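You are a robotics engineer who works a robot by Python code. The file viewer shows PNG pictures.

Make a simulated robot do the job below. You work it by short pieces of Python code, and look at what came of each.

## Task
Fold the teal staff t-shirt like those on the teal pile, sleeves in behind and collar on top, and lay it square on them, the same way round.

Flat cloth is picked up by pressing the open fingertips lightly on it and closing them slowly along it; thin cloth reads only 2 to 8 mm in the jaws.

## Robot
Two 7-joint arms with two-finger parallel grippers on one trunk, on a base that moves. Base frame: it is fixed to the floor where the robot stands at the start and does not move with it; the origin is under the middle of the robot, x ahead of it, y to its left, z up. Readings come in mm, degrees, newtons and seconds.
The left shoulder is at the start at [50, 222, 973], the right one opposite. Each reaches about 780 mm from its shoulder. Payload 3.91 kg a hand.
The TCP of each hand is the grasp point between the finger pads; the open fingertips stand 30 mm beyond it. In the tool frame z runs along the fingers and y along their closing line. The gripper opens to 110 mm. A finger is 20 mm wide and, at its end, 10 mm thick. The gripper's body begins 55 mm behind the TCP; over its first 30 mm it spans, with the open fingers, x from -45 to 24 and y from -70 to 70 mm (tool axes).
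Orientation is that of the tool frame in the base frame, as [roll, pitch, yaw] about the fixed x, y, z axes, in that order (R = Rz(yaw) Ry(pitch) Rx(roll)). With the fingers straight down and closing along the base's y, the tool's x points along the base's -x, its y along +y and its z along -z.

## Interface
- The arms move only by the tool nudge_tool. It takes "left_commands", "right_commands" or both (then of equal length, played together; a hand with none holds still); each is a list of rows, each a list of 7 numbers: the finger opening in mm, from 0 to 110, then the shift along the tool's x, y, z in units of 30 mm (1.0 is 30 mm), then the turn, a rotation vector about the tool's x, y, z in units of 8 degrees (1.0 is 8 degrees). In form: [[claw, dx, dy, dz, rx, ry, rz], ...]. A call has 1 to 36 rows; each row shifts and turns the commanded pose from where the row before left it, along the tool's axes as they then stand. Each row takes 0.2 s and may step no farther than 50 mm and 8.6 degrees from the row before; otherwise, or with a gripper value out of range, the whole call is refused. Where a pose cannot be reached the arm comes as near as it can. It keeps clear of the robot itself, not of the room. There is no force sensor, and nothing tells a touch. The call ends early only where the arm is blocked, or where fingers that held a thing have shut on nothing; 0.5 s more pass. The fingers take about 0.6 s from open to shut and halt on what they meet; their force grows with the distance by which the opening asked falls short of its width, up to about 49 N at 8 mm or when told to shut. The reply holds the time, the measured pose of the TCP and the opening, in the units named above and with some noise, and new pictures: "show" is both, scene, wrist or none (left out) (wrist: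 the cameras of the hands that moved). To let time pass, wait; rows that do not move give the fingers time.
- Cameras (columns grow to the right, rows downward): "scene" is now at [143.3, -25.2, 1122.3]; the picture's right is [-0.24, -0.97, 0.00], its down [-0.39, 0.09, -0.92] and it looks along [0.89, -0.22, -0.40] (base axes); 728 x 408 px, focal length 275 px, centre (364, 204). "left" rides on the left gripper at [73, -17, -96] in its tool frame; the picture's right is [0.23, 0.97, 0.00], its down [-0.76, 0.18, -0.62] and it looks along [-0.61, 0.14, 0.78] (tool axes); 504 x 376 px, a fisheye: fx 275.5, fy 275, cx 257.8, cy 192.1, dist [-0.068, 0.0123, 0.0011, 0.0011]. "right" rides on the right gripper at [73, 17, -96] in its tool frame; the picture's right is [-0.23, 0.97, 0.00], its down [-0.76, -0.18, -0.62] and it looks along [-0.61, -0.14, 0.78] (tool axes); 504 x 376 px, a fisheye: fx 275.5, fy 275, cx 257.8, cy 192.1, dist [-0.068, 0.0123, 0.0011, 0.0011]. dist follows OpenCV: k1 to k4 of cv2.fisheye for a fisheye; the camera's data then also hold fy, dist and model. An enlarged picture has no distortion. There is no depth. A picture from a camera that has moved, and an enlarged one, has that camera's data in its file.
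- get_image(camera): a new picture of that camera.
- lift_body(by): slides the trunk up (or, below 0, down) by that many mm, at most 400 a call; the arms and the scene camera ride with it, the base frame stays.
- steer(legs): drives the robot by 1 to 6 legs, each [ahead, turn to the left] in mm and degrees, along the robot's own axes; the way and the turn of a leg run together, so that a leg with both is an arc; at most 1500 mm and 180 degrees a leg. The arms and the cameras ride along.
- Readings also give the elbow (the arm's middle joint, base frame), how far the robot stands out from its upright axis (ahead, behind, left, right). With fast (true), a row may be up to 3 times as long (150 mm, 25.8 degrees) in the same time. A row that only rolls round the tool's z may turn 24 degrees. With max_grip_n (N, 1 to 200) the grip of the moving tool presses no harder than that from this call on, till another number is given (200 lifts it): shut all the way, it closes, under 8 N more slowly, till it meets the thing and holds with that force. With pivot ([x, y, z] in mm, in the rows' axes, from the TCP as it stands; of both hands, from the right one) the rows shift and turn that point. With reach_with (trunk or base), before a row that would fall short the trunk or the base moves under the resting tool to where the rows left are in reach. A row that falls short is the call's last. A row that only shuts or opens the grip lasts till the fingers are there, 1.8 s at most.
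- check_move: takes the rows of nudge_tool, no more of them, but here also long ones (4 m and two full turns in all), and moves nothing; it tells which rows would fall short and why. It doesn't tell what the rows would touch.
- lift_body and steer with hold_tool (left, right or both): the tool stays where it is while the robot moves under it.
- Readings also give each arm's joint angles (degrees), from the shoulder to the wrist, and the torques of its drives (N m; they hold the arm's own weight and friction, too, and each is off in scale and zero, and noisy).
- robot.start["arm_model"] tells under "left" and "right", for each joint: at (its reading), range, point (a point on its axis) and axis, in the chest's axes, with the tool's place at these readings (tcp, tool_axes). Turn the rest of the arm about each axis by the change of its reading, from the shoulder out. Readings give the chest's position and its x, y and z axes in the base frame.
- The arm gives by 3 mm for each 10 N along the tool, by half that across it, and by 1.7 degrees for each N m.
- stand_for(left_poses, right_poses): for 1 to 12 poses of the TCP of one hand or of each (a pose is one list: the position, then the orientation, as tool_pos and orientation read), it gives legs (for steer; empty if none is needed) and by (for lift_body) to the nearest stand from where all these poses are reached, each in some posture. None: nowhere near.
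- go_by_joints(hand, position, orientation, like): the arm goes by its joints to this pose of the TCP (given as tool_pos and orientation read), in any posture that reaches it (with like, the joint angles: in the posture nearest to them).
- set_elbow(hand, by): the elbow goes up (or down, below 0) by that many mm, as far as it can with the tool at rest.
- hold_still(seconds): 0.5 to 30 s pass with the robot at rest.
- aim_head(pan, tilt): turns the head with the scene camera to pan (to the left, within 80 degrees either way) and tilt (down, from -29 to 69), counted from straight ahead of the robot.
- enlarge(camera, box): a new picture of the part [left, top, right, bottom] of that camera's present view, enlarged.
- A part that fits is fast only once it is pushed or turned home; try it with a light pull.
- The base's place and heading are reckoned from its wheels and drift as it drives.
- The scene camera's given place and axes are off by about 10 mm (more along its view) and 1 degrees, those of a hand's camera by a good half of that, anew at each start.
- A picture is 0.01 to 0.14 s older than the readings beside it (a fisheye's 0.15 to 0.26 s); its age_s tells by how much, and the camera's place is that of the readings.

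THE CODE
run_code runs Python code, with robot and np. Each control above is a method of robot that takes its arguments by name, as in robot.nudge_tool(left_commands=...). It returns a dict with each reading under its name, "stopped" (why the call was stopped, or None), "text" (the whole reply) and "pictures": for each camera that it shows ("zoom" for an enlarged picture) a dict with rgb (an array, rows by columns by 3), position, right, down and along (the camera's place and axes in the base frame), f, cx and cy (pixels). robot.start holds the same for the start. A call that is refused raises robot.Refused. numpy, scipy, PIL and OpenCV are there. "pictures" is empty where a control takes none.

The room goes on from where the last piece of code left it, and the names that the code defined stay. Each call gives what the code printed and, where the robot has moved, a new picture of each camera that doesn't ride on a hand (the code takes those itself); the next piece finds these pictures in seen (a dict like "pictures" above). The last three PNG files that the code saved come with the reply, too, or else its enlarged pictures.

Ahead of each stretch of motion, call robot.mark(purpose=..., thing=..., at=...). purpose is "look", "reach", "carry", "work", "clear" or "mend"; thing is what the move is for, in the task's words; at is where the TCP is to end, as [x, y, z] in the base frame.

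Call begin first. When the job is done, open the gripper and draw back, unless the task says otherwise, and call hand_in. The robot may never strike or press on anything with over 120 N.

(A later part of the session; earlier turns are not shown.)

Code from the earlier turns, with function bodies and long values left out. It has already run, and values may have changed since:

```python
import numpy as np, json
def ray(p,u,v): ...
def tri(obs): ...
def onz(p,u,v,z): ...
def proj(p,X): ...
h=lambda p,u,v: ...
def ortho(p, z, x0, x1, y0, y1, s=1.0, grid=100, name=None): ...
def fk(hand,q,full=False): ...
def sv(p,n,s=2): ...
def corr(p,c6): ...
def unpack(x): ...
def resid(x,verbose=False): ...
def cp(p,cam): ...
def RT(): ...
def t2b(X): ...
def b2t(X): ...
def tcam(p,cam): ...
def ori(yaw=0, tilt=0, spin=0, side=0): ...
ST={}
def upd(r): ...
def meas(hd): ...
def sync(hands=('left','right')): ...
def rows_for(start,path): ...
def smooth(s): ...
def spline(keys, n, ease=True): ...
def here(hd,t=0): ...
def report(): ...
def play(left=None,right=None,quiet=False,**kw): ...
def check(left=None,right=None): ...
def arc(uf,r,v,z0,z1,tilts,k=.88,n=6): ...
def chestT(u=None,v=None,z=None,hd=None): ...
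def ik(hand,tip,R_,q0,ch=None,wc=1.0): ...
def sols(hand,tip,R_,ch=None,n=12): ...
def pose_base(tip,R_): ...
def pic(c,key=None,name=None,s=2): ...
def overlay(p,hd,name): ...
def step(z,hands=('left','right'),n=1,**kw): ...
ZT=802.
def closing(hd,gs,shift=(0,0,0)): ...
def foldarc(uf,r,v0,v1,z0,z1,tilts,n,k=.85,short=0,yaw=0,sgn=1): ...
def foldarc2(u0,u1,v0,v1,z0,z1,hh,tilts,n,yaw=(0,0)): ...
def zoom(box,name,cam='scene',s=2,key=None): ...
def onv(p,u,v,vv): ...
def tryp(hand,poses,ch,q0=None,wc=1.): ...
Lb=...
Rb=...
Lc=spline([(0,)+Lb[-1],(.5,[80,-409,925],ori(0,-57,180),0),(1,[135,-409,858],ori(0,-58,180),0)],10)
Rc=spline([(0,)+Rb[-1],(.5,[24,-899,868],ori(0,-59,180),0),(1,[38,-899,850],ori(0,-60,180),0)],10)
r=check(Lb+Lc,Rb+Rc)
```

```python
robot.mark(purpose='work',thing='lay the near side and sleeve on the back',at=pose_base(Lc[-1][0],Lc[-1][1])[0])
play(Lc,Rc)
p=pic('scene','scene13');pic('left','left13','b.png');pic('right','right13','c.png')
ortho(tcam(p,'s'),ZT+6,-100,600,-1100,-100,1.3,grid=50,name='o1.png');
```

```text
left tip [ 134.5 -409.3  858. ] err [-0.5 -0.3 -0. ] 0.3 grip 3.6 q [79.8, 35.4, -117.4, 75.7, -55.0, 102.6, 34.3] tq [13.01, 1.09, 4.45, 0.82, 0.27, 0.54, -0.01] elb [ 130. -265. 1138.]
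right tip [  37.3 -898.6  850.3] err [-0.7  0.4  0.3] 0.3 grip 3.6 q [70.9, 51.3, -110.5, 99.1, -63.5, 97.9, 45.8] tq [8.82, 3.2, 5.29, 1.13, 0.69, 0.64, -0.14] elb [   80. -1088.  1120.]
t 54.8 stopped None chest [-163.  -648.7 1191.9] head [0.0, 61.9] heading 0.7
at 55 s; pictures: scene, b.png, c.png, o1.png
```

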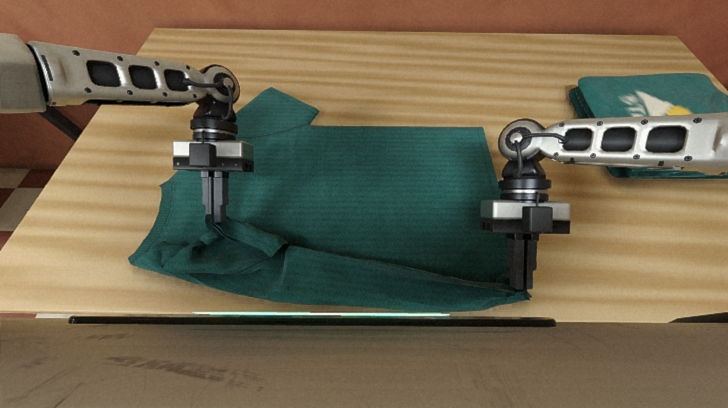

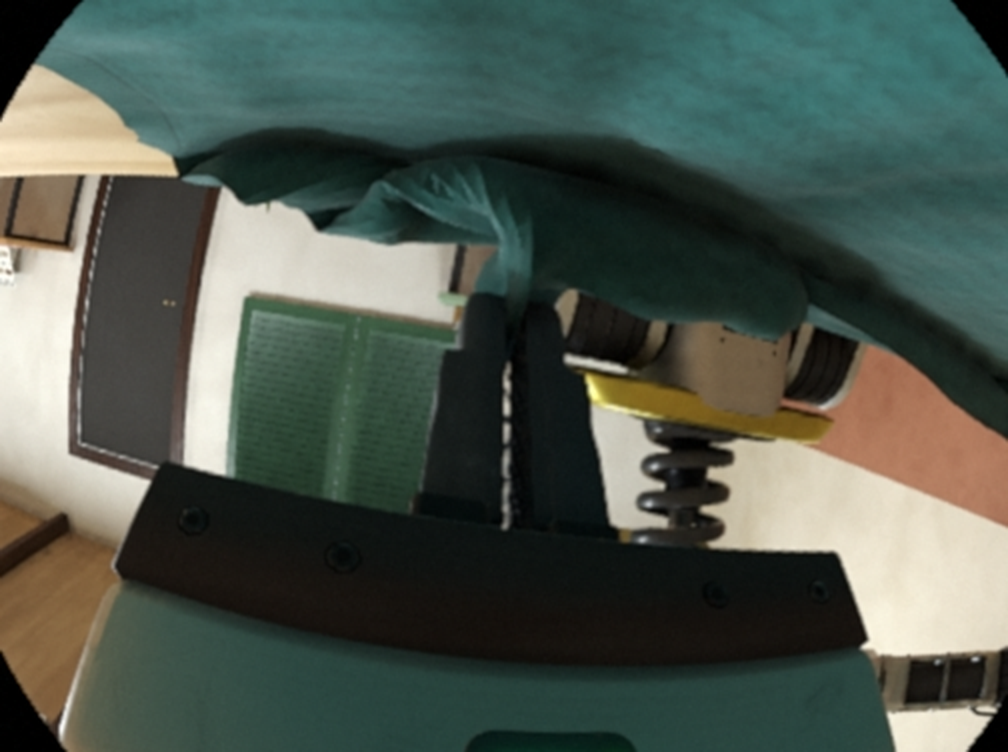

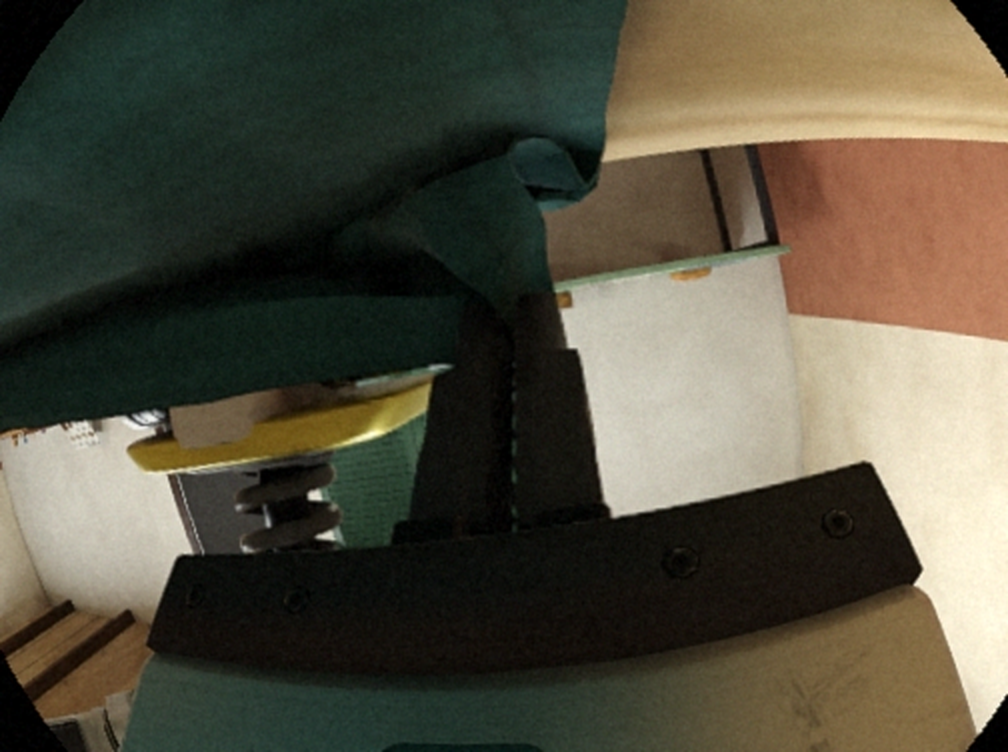

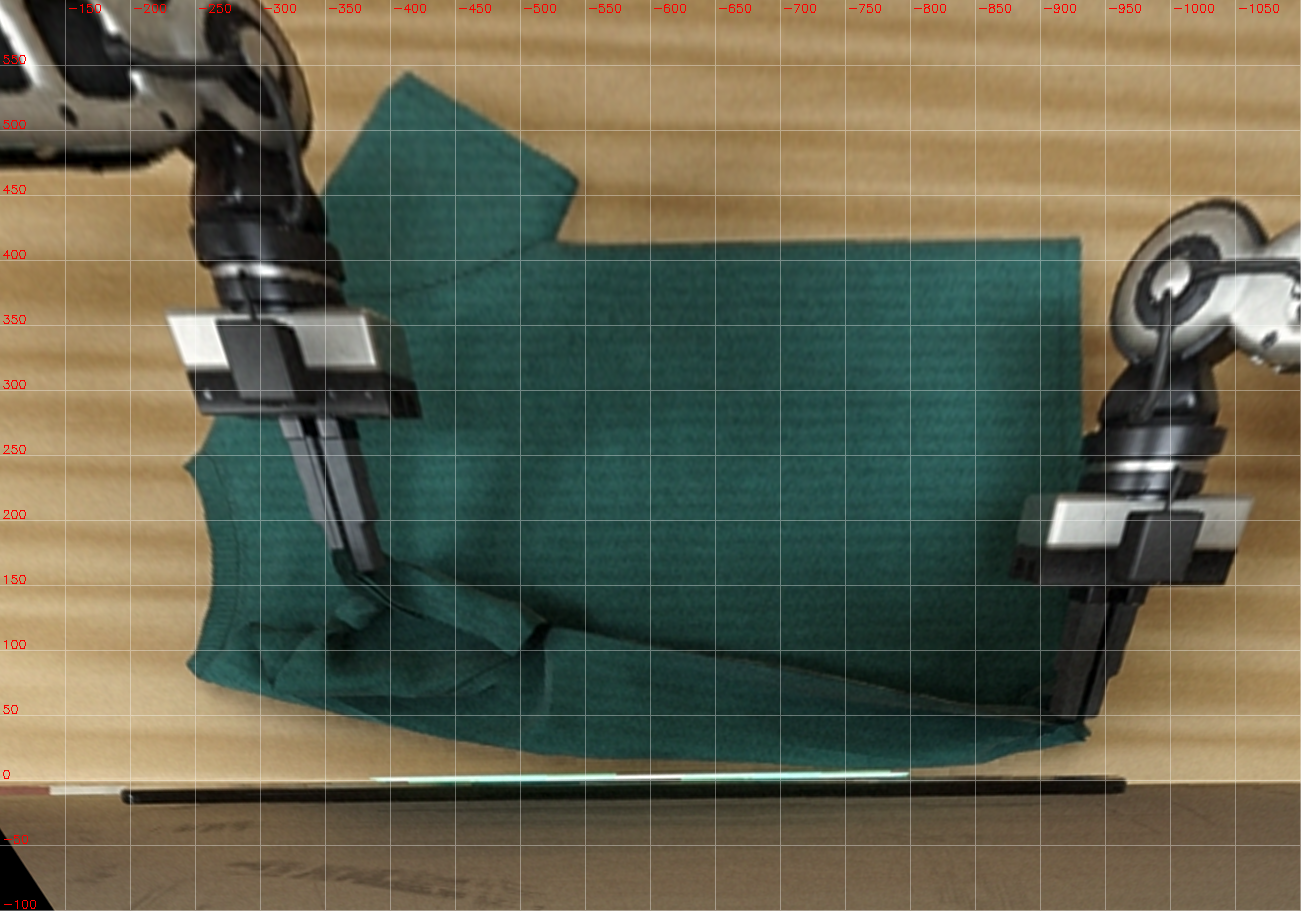

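```python
Lb=spline([here('left'),(.25,[85,-409,940],ori(0,-58,180),0),(.55,[0,-409,992],ori(0,-62,180),0),(.8,[-80,-409,968],ori(0,-68,180),0),(1,[-125,-409,922],ori(0,-70,180),0)],18)
Rb=spline([here('right'),(.5,[8,-899,882],ori(0,-60,180),0),(1,[-32,-899,866],ori(0,-60,180),0)],18)
r=check(Lb,Rb)
if 'every row' in r['text']:
    robot.mark(purpose='mend',thing='open the near flap out to clear the crease at the shoulder',at=pose_base(Lb[-1][0],Lb[-1][1])[0])
    play(Lb,Rb)
    p=pic('scene','scene14','a.png');pic('left','left14','b.png');
    ortho(tcam(p,'s'),ZT+6,-100,600,-1100,-100,1.3,grid=50,name='o1.png');
```

```text
every row is in reach
left tip [-125.8 -409.5  921.6] err [-0.8 -0.5 -0.4] 0.1 grip 3.6 q [76.9, 62.3, -125.8, 131.4, -61.6, 87.9, 60.2] tq [5.85, 1.44, 2.39, 3.53, 0.68, 0.43, -0.09] elb [  27. -169. 1146.]
right tip [ -32.7 -898.8  866.3] err [-0.7  0.2  0.3] 0.3 grip 3.6 q [69.6, 59.9, -112.2, 115.6, -67.0, 93.1, 53.2] tq [6.94, 3.37, 4.34, 1.44, 0.84, 0.65, -0.13] elb [   44. -1117.  1127.]
t 58.9 stopped None chest [-162.9 -648.6 1192. ] head [0.0, 61.9] heading 0.7
at 59 s; pictures: scene, a.png, b.png, o1.png
```

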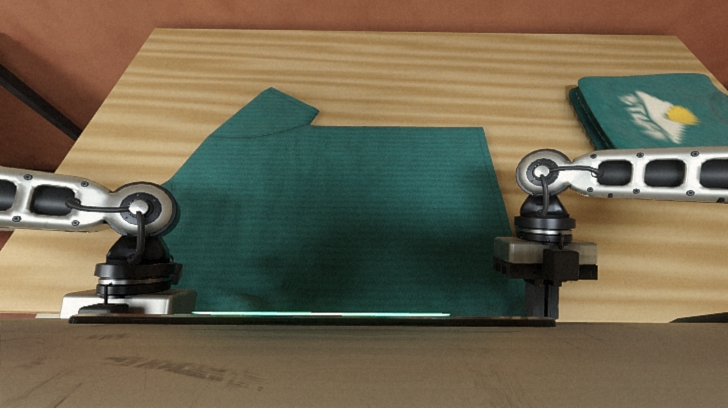

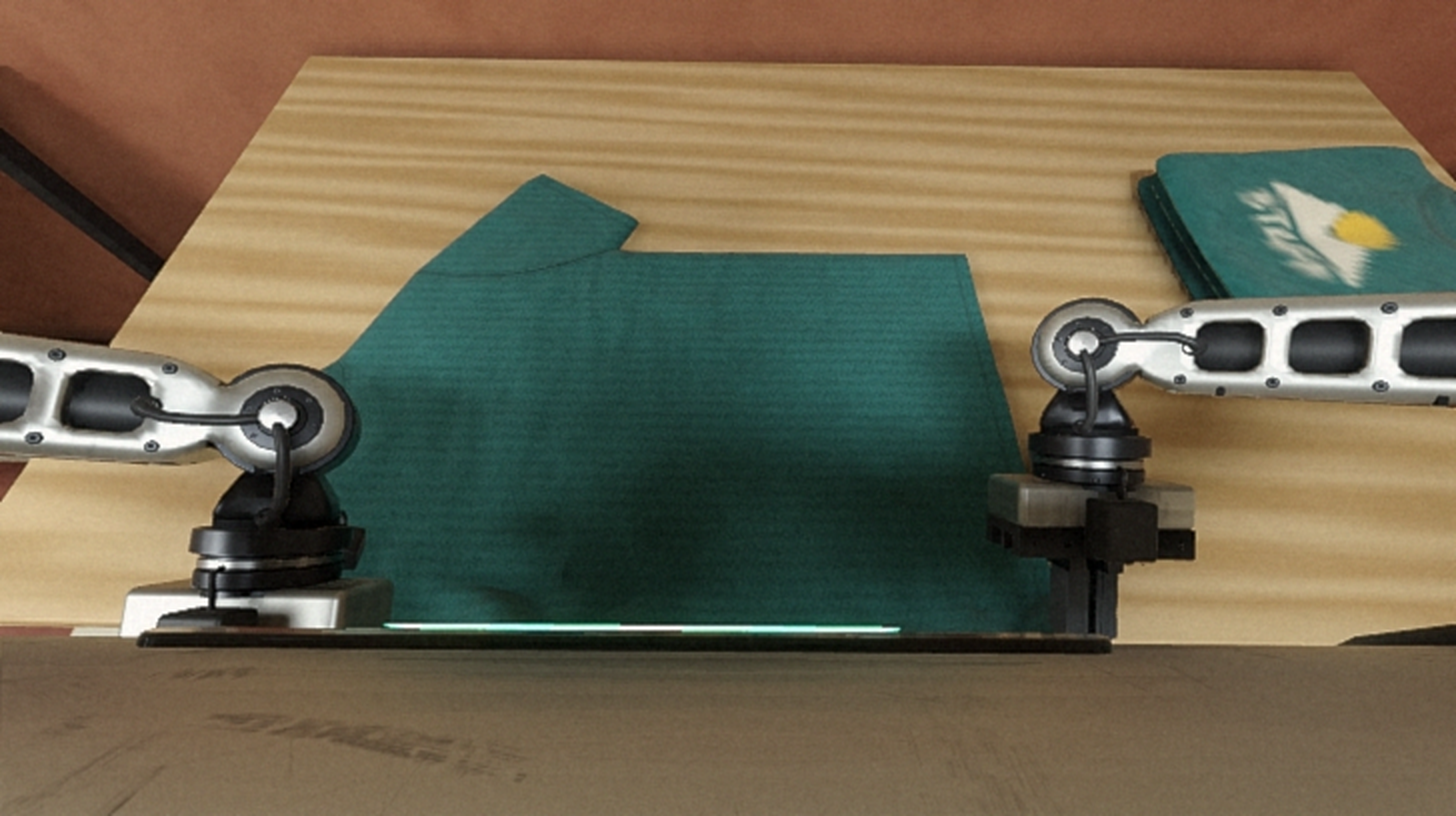

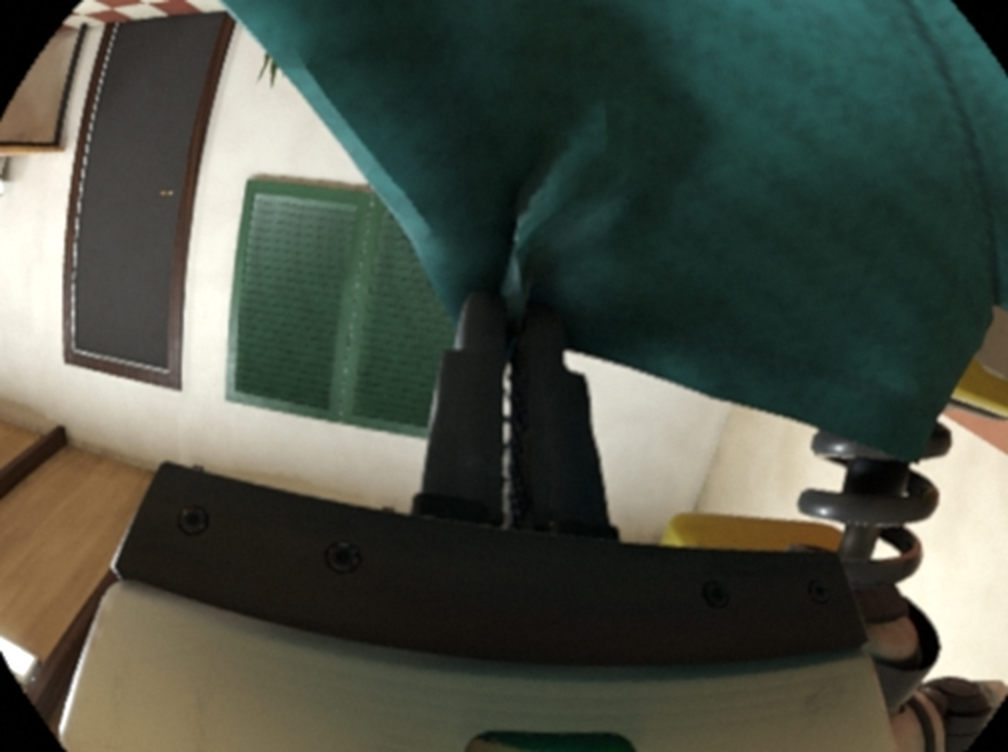

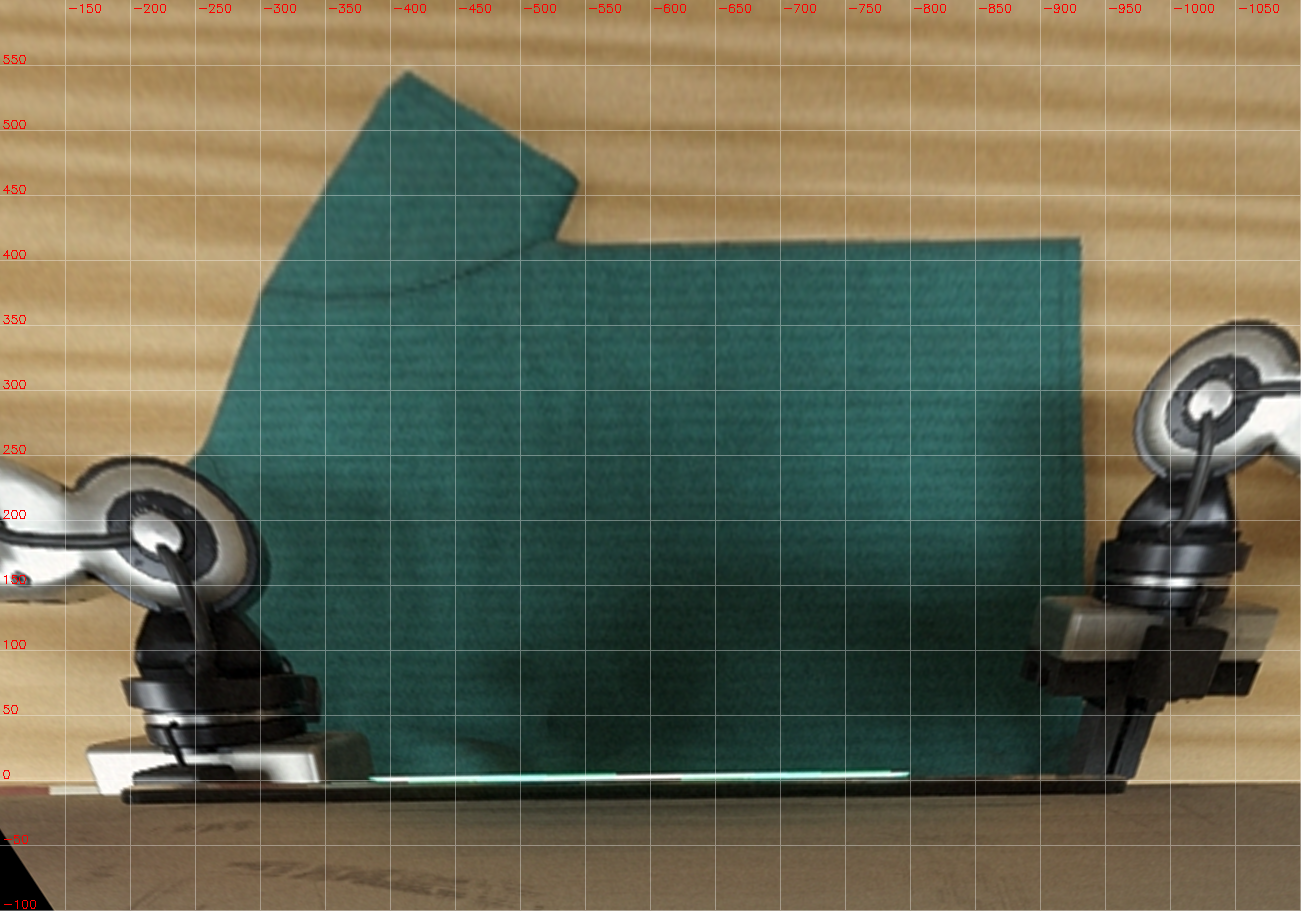

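```python
Lb=spline([here('left'),(.25,[-58,-405,942],ori(0,-68,180),0),(.5,[12,-402,945],ori(0,-64,180),0),(.75,[80,-400,910],ori(0,-61,180),0),(1,[142,-400,856],ori(0,-60,180),0)],20)
Rb=spline([here('right'),(.5,[8,-899,872],ori(0,-60,180),0),(1,[46,-901,850],ori(0,-60,180),0)],20)
r=check(Lb,Rb)
if 'every row' in r['text']:
    robot.mark(purpose='work',thing='fold the near side and sleeve in over the back',at=pose_base(Lb[-1][0],Lb[-1][1])[0])
    play(Lb,Rb)
    p=pic('scene','scene15');pic('left','left15','b.png');zoom([110,170,350,320],'a.png')
    ortho(tcam(p,'s'),ZT+6,-100,600,-1100,-100,1.3,grid=50,name='o1.png');
```

```text
every row is in reach
left tip [ 141.4 -400.2  855.7] err [-0.6 -0.2 -0.3] 0.1 grip 3.6 q [76.8, 34.3, -114.6, 70.2, -56.5, 107.1, 32.0] tq [12.94, 1.11, 4.29, 0.66, 0.21, 0.59, 0.0] elb [ 130. -270. 1126.]
right tip [  45.3 -900.5  850.3] err [-0.7  0.5  0.3] 0.3 grip 3.6 q [70.0, 50.7, -108.9, 96.9, -63.6, 99.6, 44.9] tq [9.04, 2.51, 5.14, 0.96, 0.67, 0.66, -0.11] elb [   81. -1086.  1116.]
t 63.6 stopped None chest [-163.  -648.6 1192.2] head [0.0, 61.9] heading 0.7
at 64 s; pictures: scene, b.png, a.png, o1.png
```

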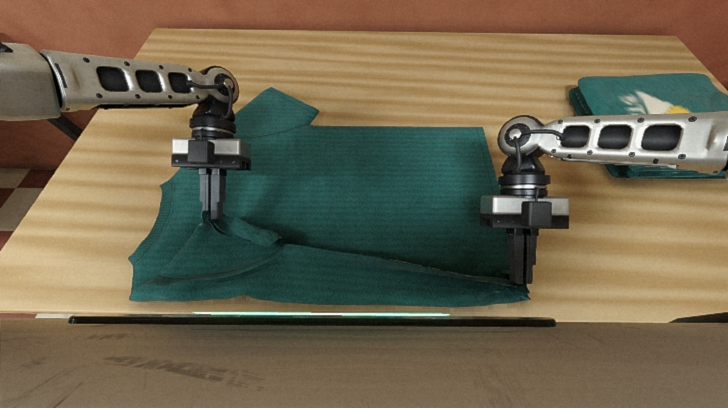

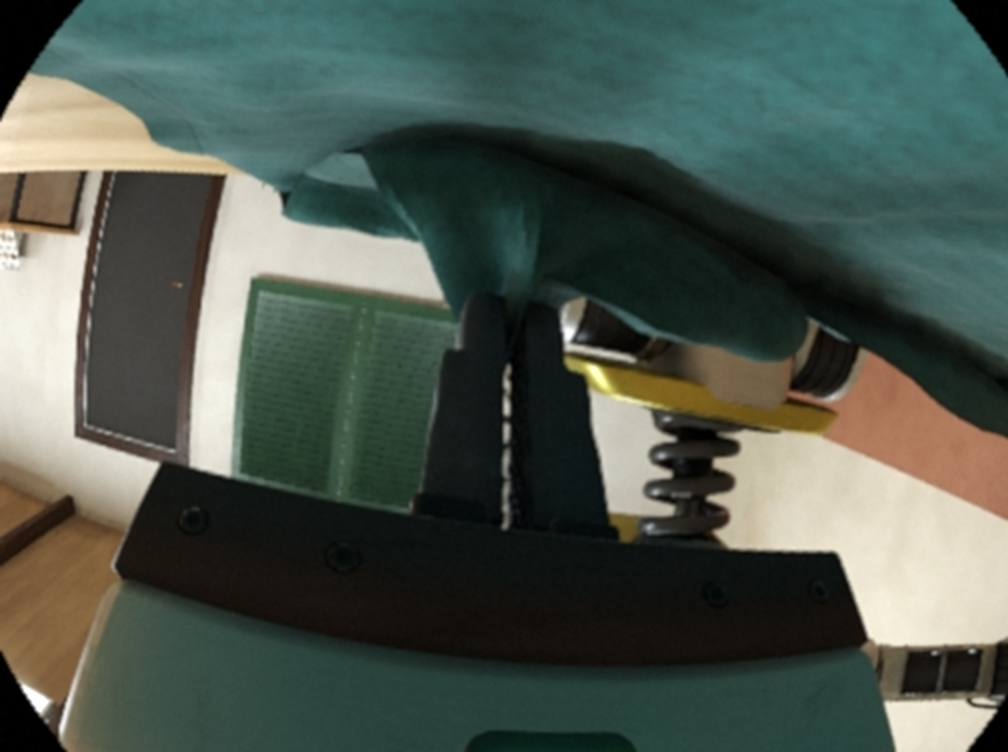

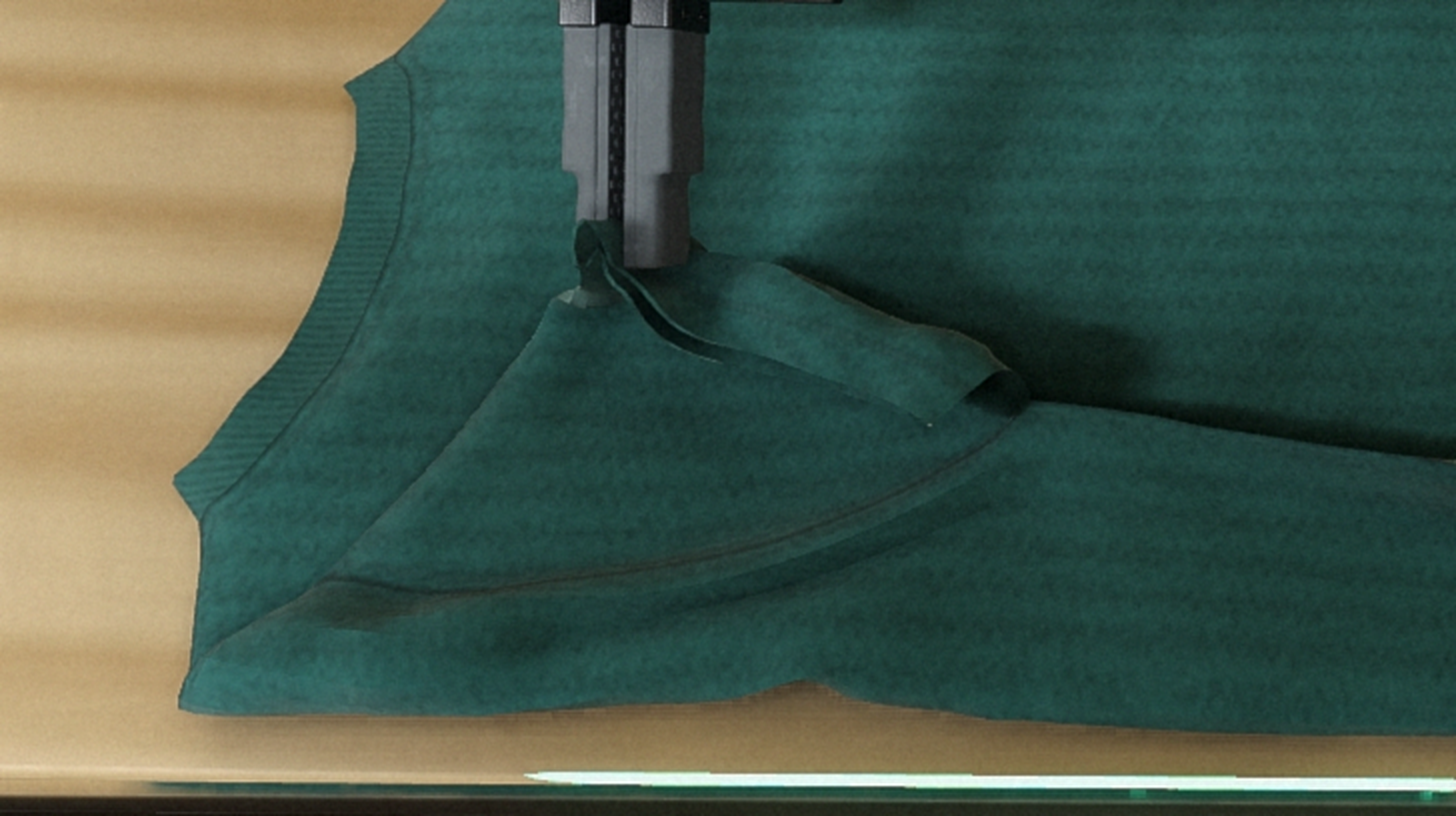

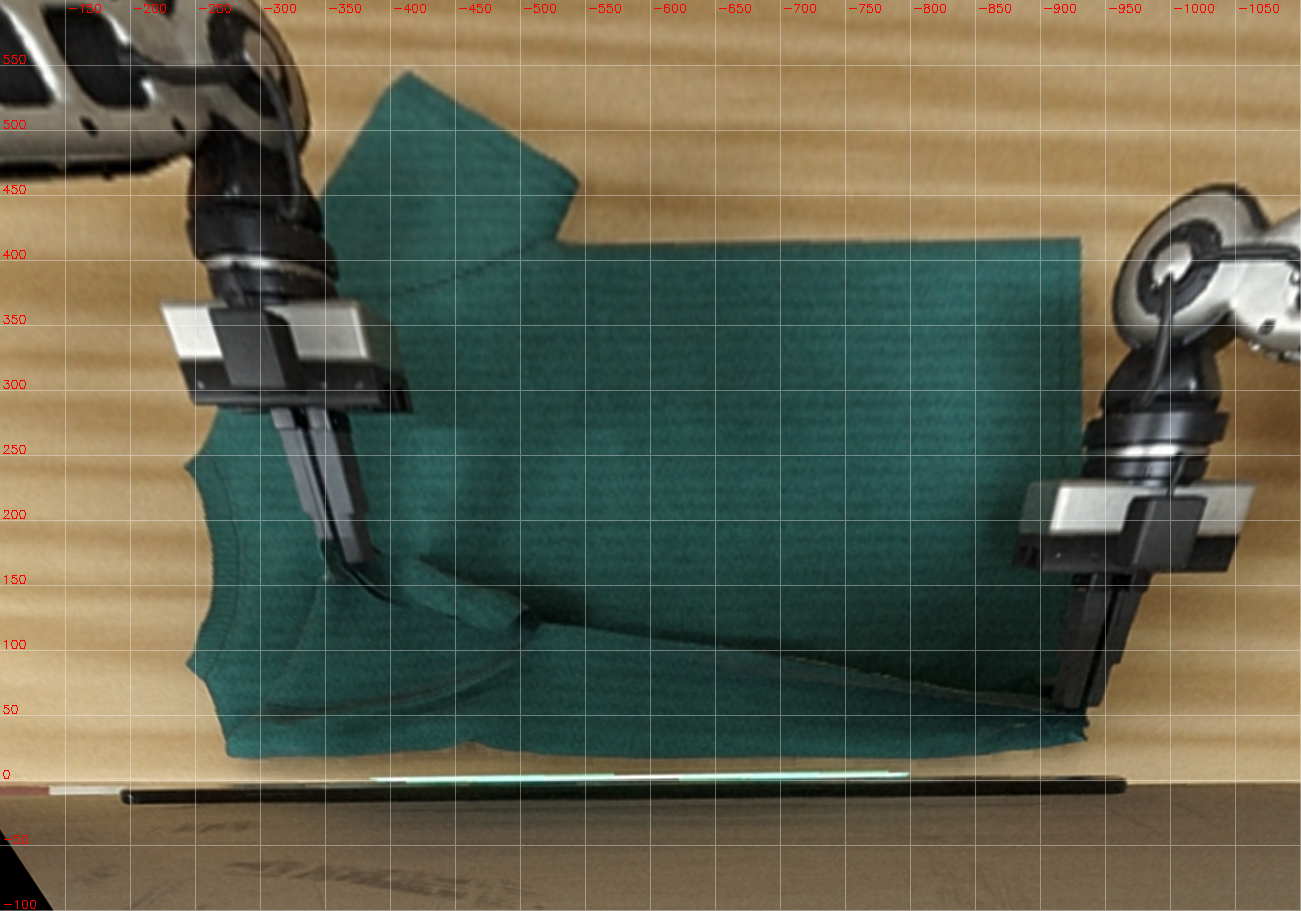

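```python
Lb=spline([here('left'),(1,[170,-403,858],ori(0,-60,180),0)],5)
Rb=spline([here('right'),(1,[58,-903,850],ori(0,-64,180),0)],5)
r=check(Lb,Rb)
if 'every row' in r['text']:
    robot.mark(purpose='work',thing='fold the near side and sleeve in over the back',at=pose_base(Lb[-1][0],Lb[-1][1])[0])
    play(Lb,Rb)
    p=pic('scene','scene16');zoom([110,170,350,320],'a.png');zoom([400,220,560,320],'b.png')
    ortho(tcam(p,'s'),ZT+6,-100,600,-1100,-100,1.3,grid=50,name='o1.png');
```

```text
every row is in reach
left tip [ 170.  -404.   858.1] err [-0.  -1.   0.1] 0.1 grip 3.6 q [76.3, 29.3, -113.8, 60.4, -56.5, 110.8, 28.2] tq [13.14, 0.78, 4.06, 0.0, 0.14, 0.73, -0.07] elb [ 142. -294. 1121.]
right tip [  57.7 -902.5  850.2] err [-0.3  0.5  0.2] 0.2 grip 3.6 q [69.1, 47.4, -108.8, 90.1, -61.0, 103.6, 41.7] tq [9.25, 2.6, 5.16, 0.87, 0.66, 0.82, -0.14] elb [   90. -1075.  1109.]
t 65.1 stopped None chest [-162.8 -648.7 1192.2] head [0.0, 61.9] heading 0.7
at 66 s; pictures: scene, a.png, b.png, o1.png
```

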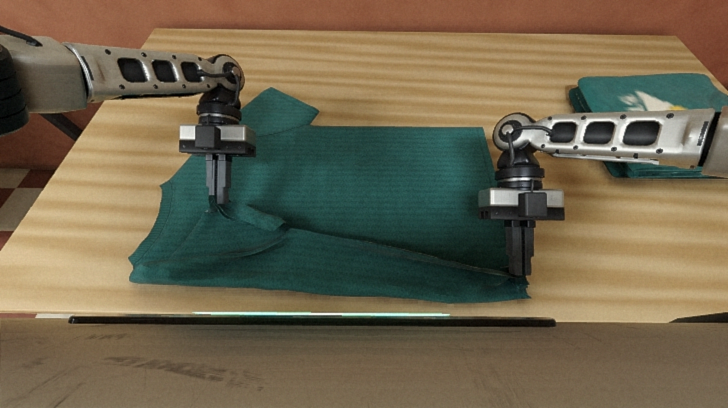

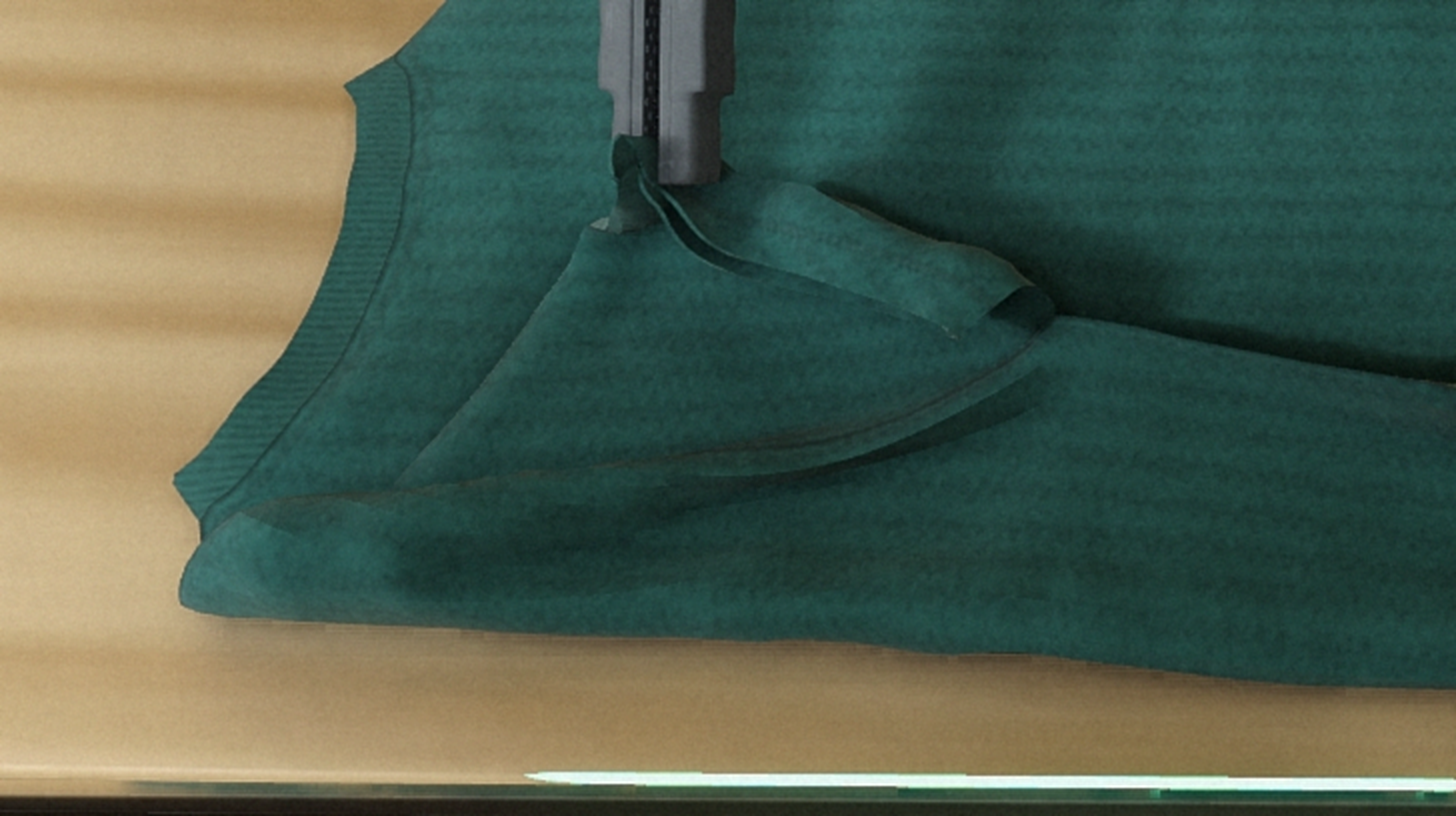

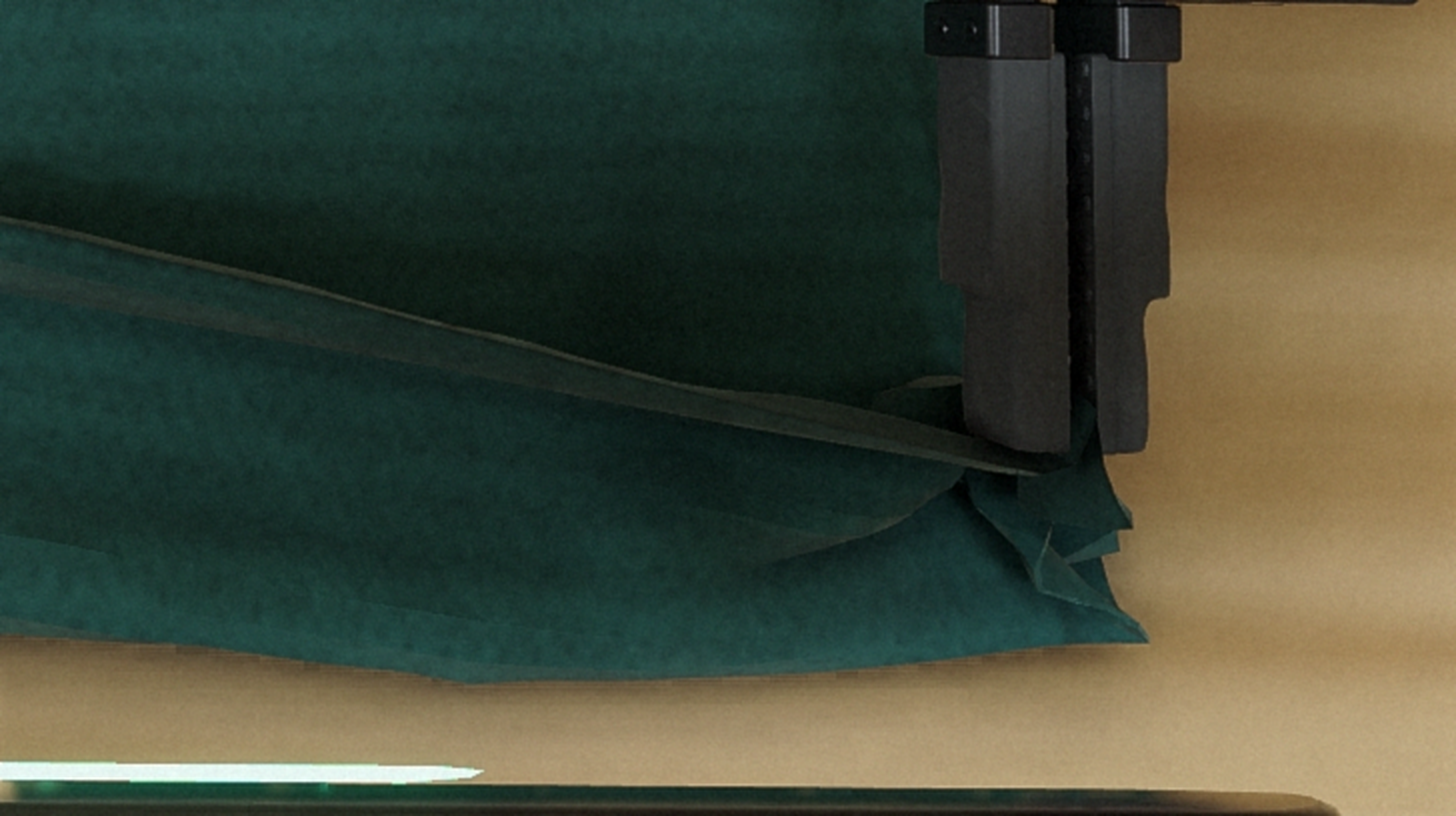

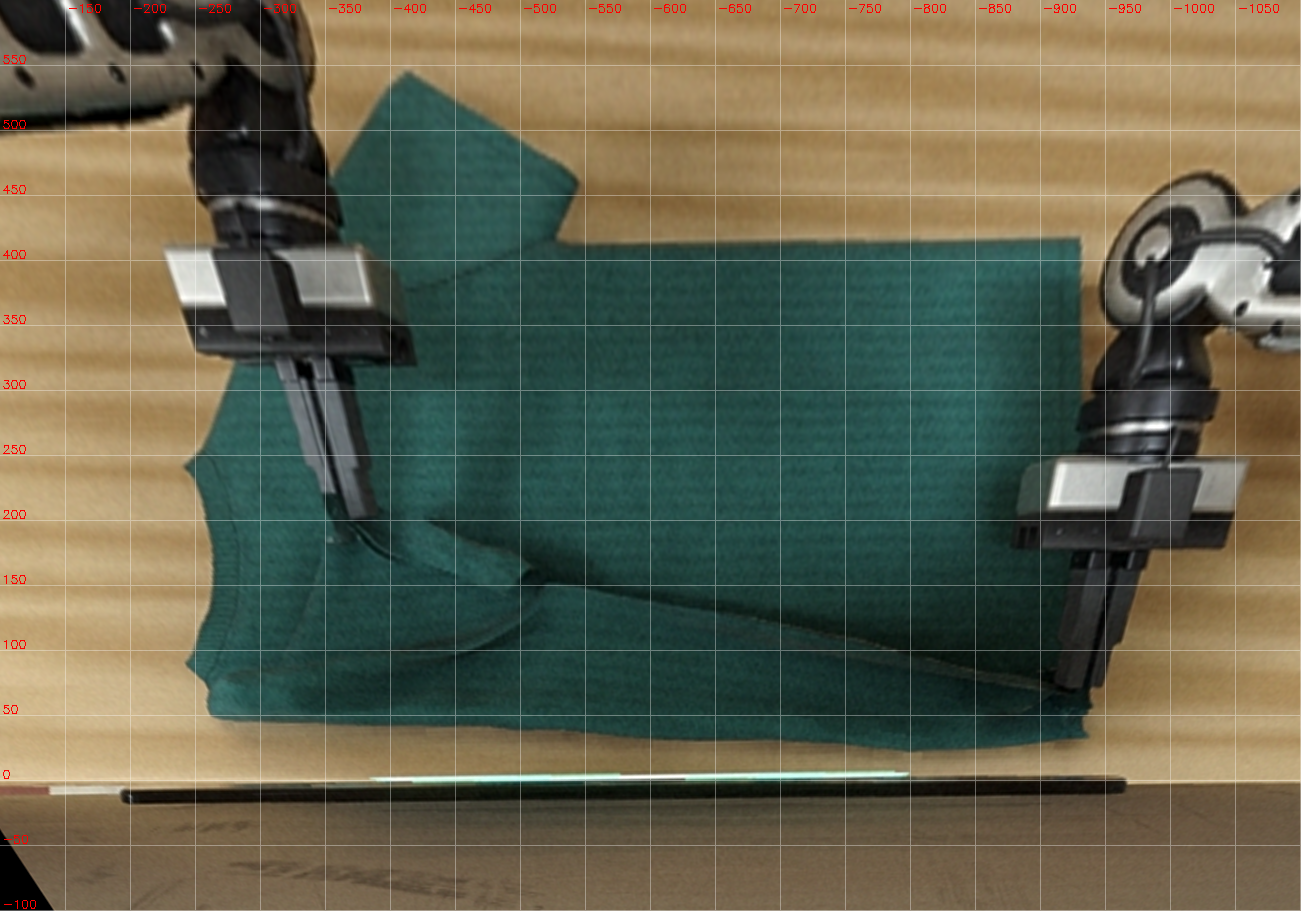

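```python
Lb=spline([here('left'),(1,[170,-436,856],ori(0,-59,180),0)],5)
robot.mark(purpose='work',thing='draw the near sleeve smooth',at=pose_base(Lb[-1][0],Lb[-1][1])[0])
play(Lb,None)
p=pic('scene','scene17');zoom([110,170,350,320],'a.png');pic('left',None,'b.png')
ortho(tcam(p,'s'),ZT+6,-100,600,-1100,-100,1.3,grid=50,name='o1.png');
```

```text
left tip [ 170.1 -436.   856.1] err [ 0.1 -0.   0.1] 0.3 grip 3.6 q [76.0, 26.6, -112.5, 61.5, -55.3, 108.8, 32.0] tq [12.99, -0.15, 4.46, 0.49, 0.44, 0.54, -0.02] elb [ 147. -306. 1118.]
right tip [  57.3 -902.5  850.3] err [-0.7  0.5  0.3] 0.2 grip 3.6 q [69.1, 47.5, -108.8, 90.1, -61.1, 103.6, 41.7] tq [9.8, 2.51, 5.25, 0.46, 0.74, 0.74, -0.12] elb [   90. -1075.  1109.]
t 67.8 stopped None chest [-163.  -648.6 1192.2] head [0.0, 61.9] heading 0.7
at 68 s; pictures: scene, a.png, b.png, o1.png
```

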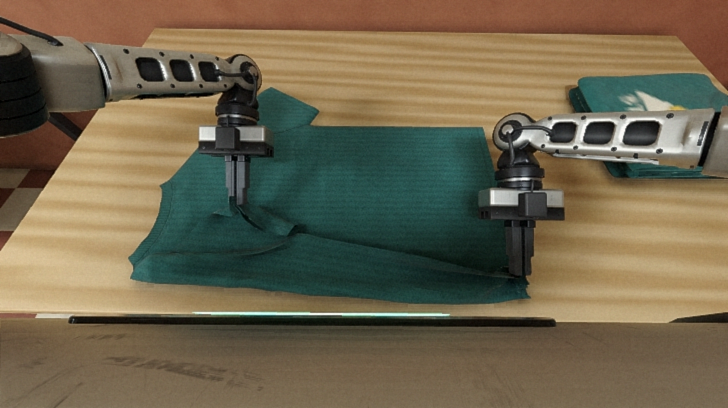

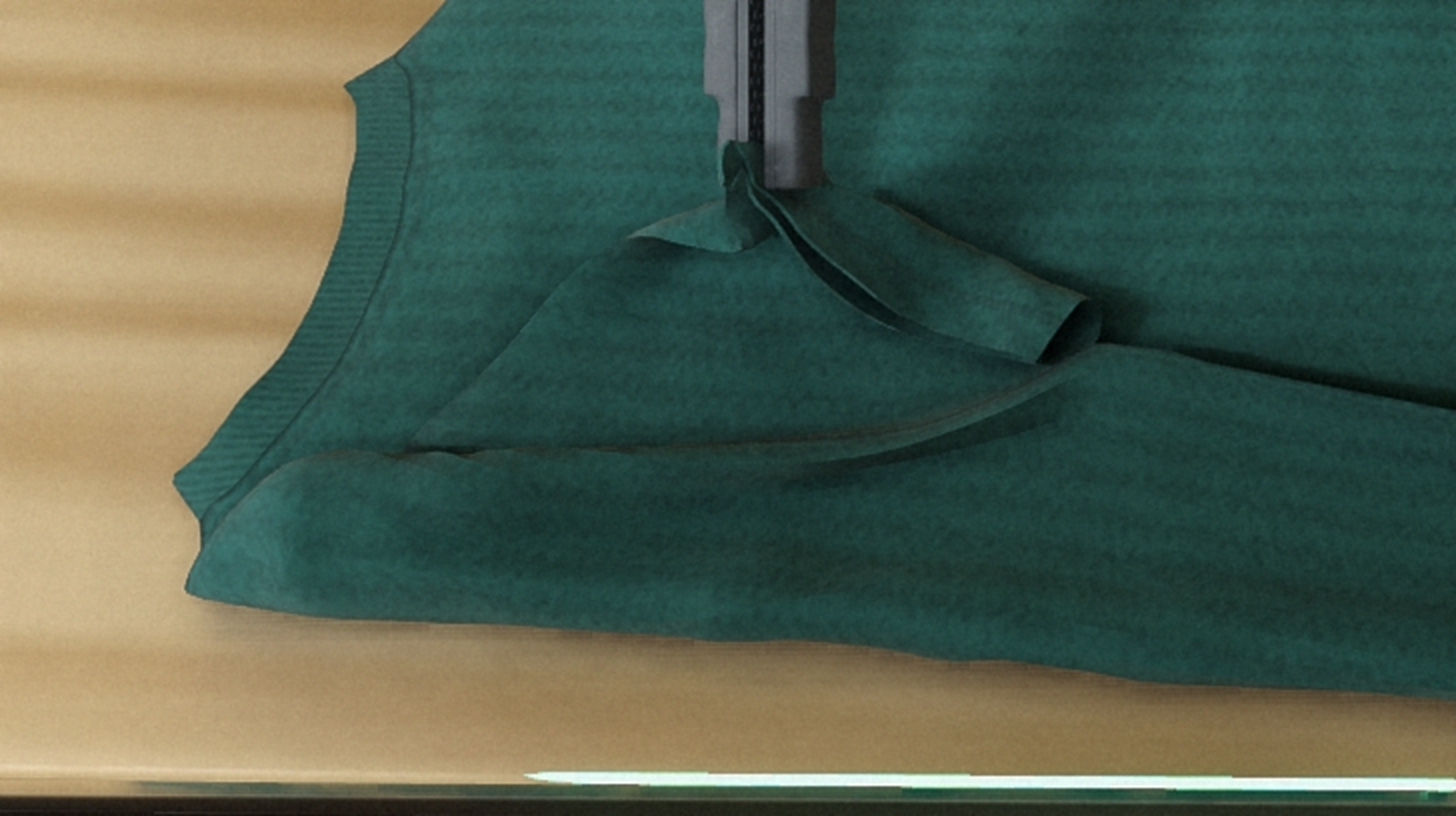

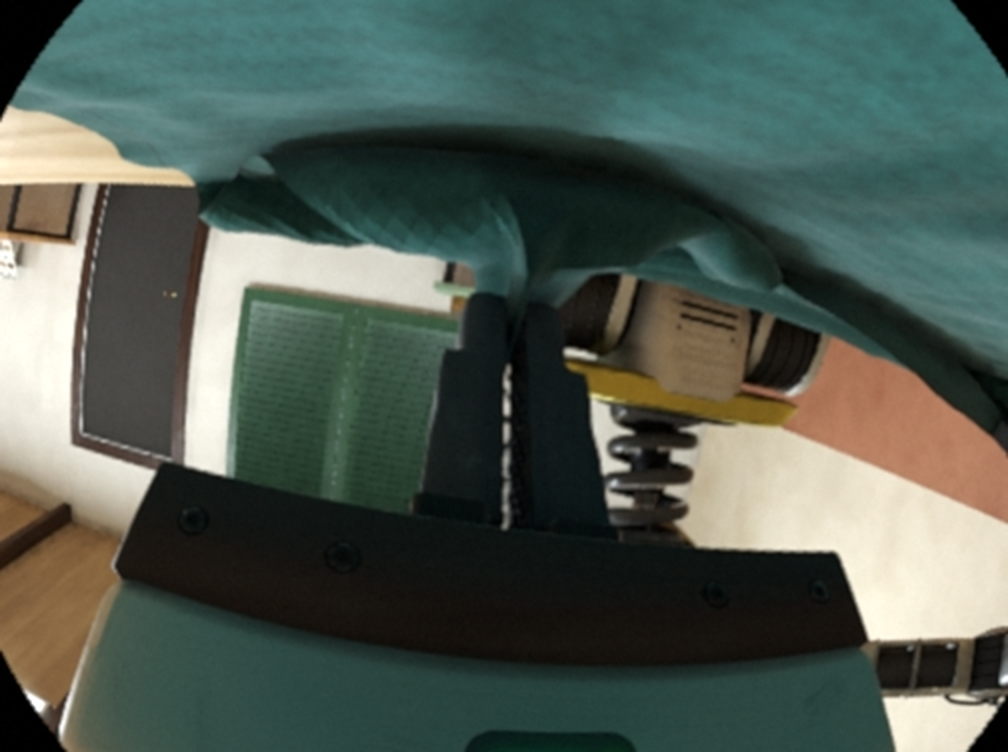

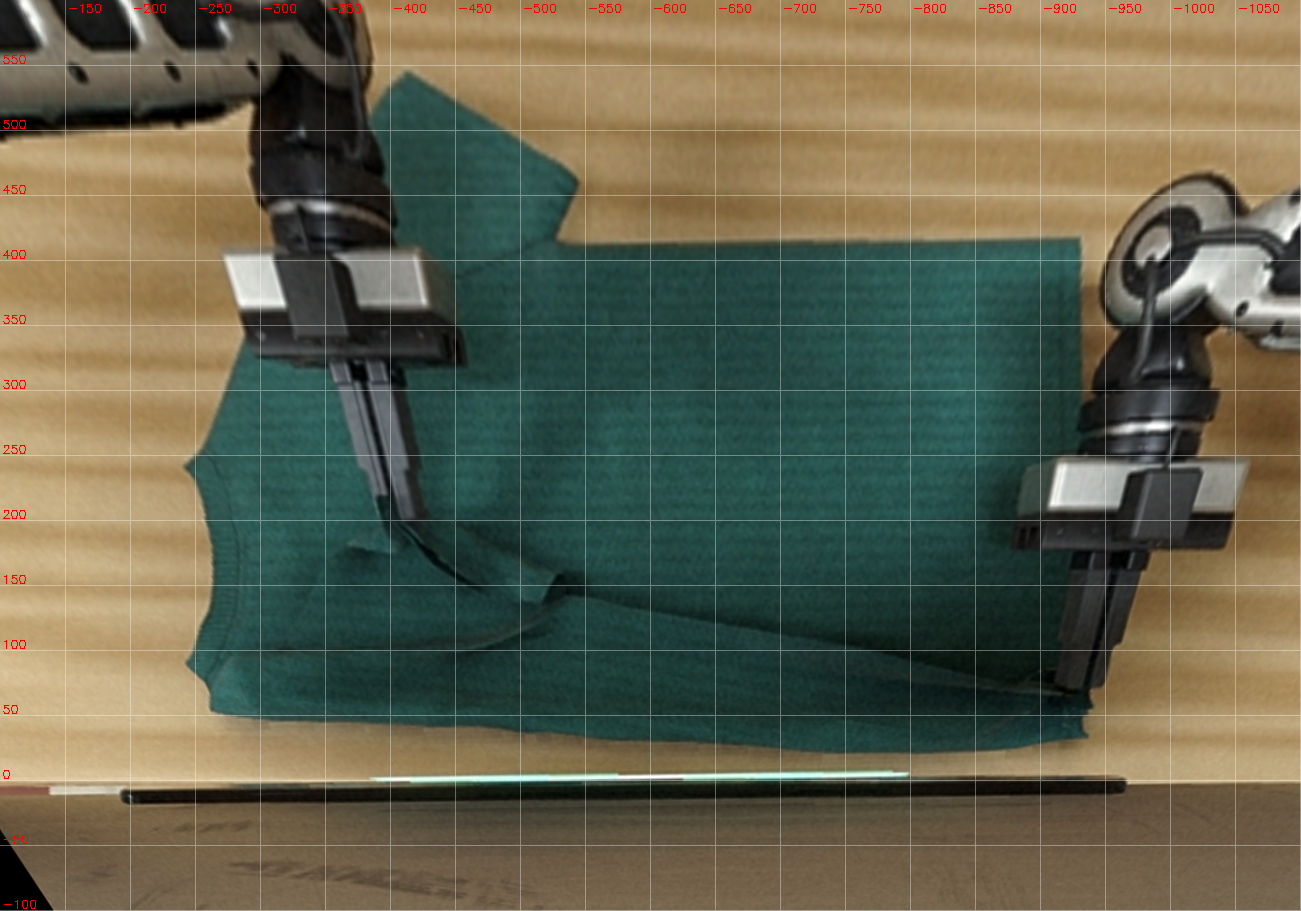

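```python
Lb=spline([here('left'),(.3,[174,-432,856],ori(0,-58,180),14),(1,[225,-425,838],ori(0,-42,180),22)],8,ease=False)
Rb=spline([here('right'),(.3,[62,-903,849],ori(0,-62,180),14),(1,[125,-908,832],ori(0,-42,180),22)],8,ease=False)
Lb[0]=(Lb[0][0],Lb[0][1],14);Rb[0]=(Rb[0][0],Rb[0][1],14)
Lb=[(a,b,14 if i<5 else 20) for i,(a,b,c) in enumerate(Lb)];Rb=[(a,b,14 if i<5 else 20) for i,(a,b,c) in enumerate(Rb)]
r=check(Lb,Rb)
if 'every row' in r['text']:
    robot.mark(purpose='clear',thing='let go of the near sleeve and hem corner',at=pose_base(Lb[-1][0],Lb[-1][1])[0])
    play(Lb,Rb)
    p=pic('scene','scene18');zoom([110,170,350,320],'a.png');zoom([400,220,560,320],'b.png')
    ortho(tcam(p,'s'),ZT+6,-100,600,-1100,-100,1.3,grid=50,name='o1.png');
```

```text
every row is in reach
left tip [ 225.5 -425.4  838.7] err [ 0.5 -0.4  0.7] 0.2 grip 19.4 q [80.2, 27.5, -113.3, 61.4, -62.3, 97.9, 29.5] tq [13.42, -0.01, 4.3, -0.23, 0.17, 0.43, -0.1] elb [ 150. -302. 1138.]
right tip [ 125.  -908.6  832.1] err [-0.  -0.6  0.1] 0.3 grip 19.4 q [75.1, 50.1, -107.3, 93.0, -72.3, 92.9, 41.1] tq [10.33, 2.15, 6.06, 0.73, 0.51, 0.52, -0.05] elb [   89. -1084.  1133.]
t 70.2 stopped None chest [-162.9 -648.7 1191.6] head [0.0, 61.9] heading 0.7
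at 70 s; pictures: scene, a.png, b.png, o1.png
```

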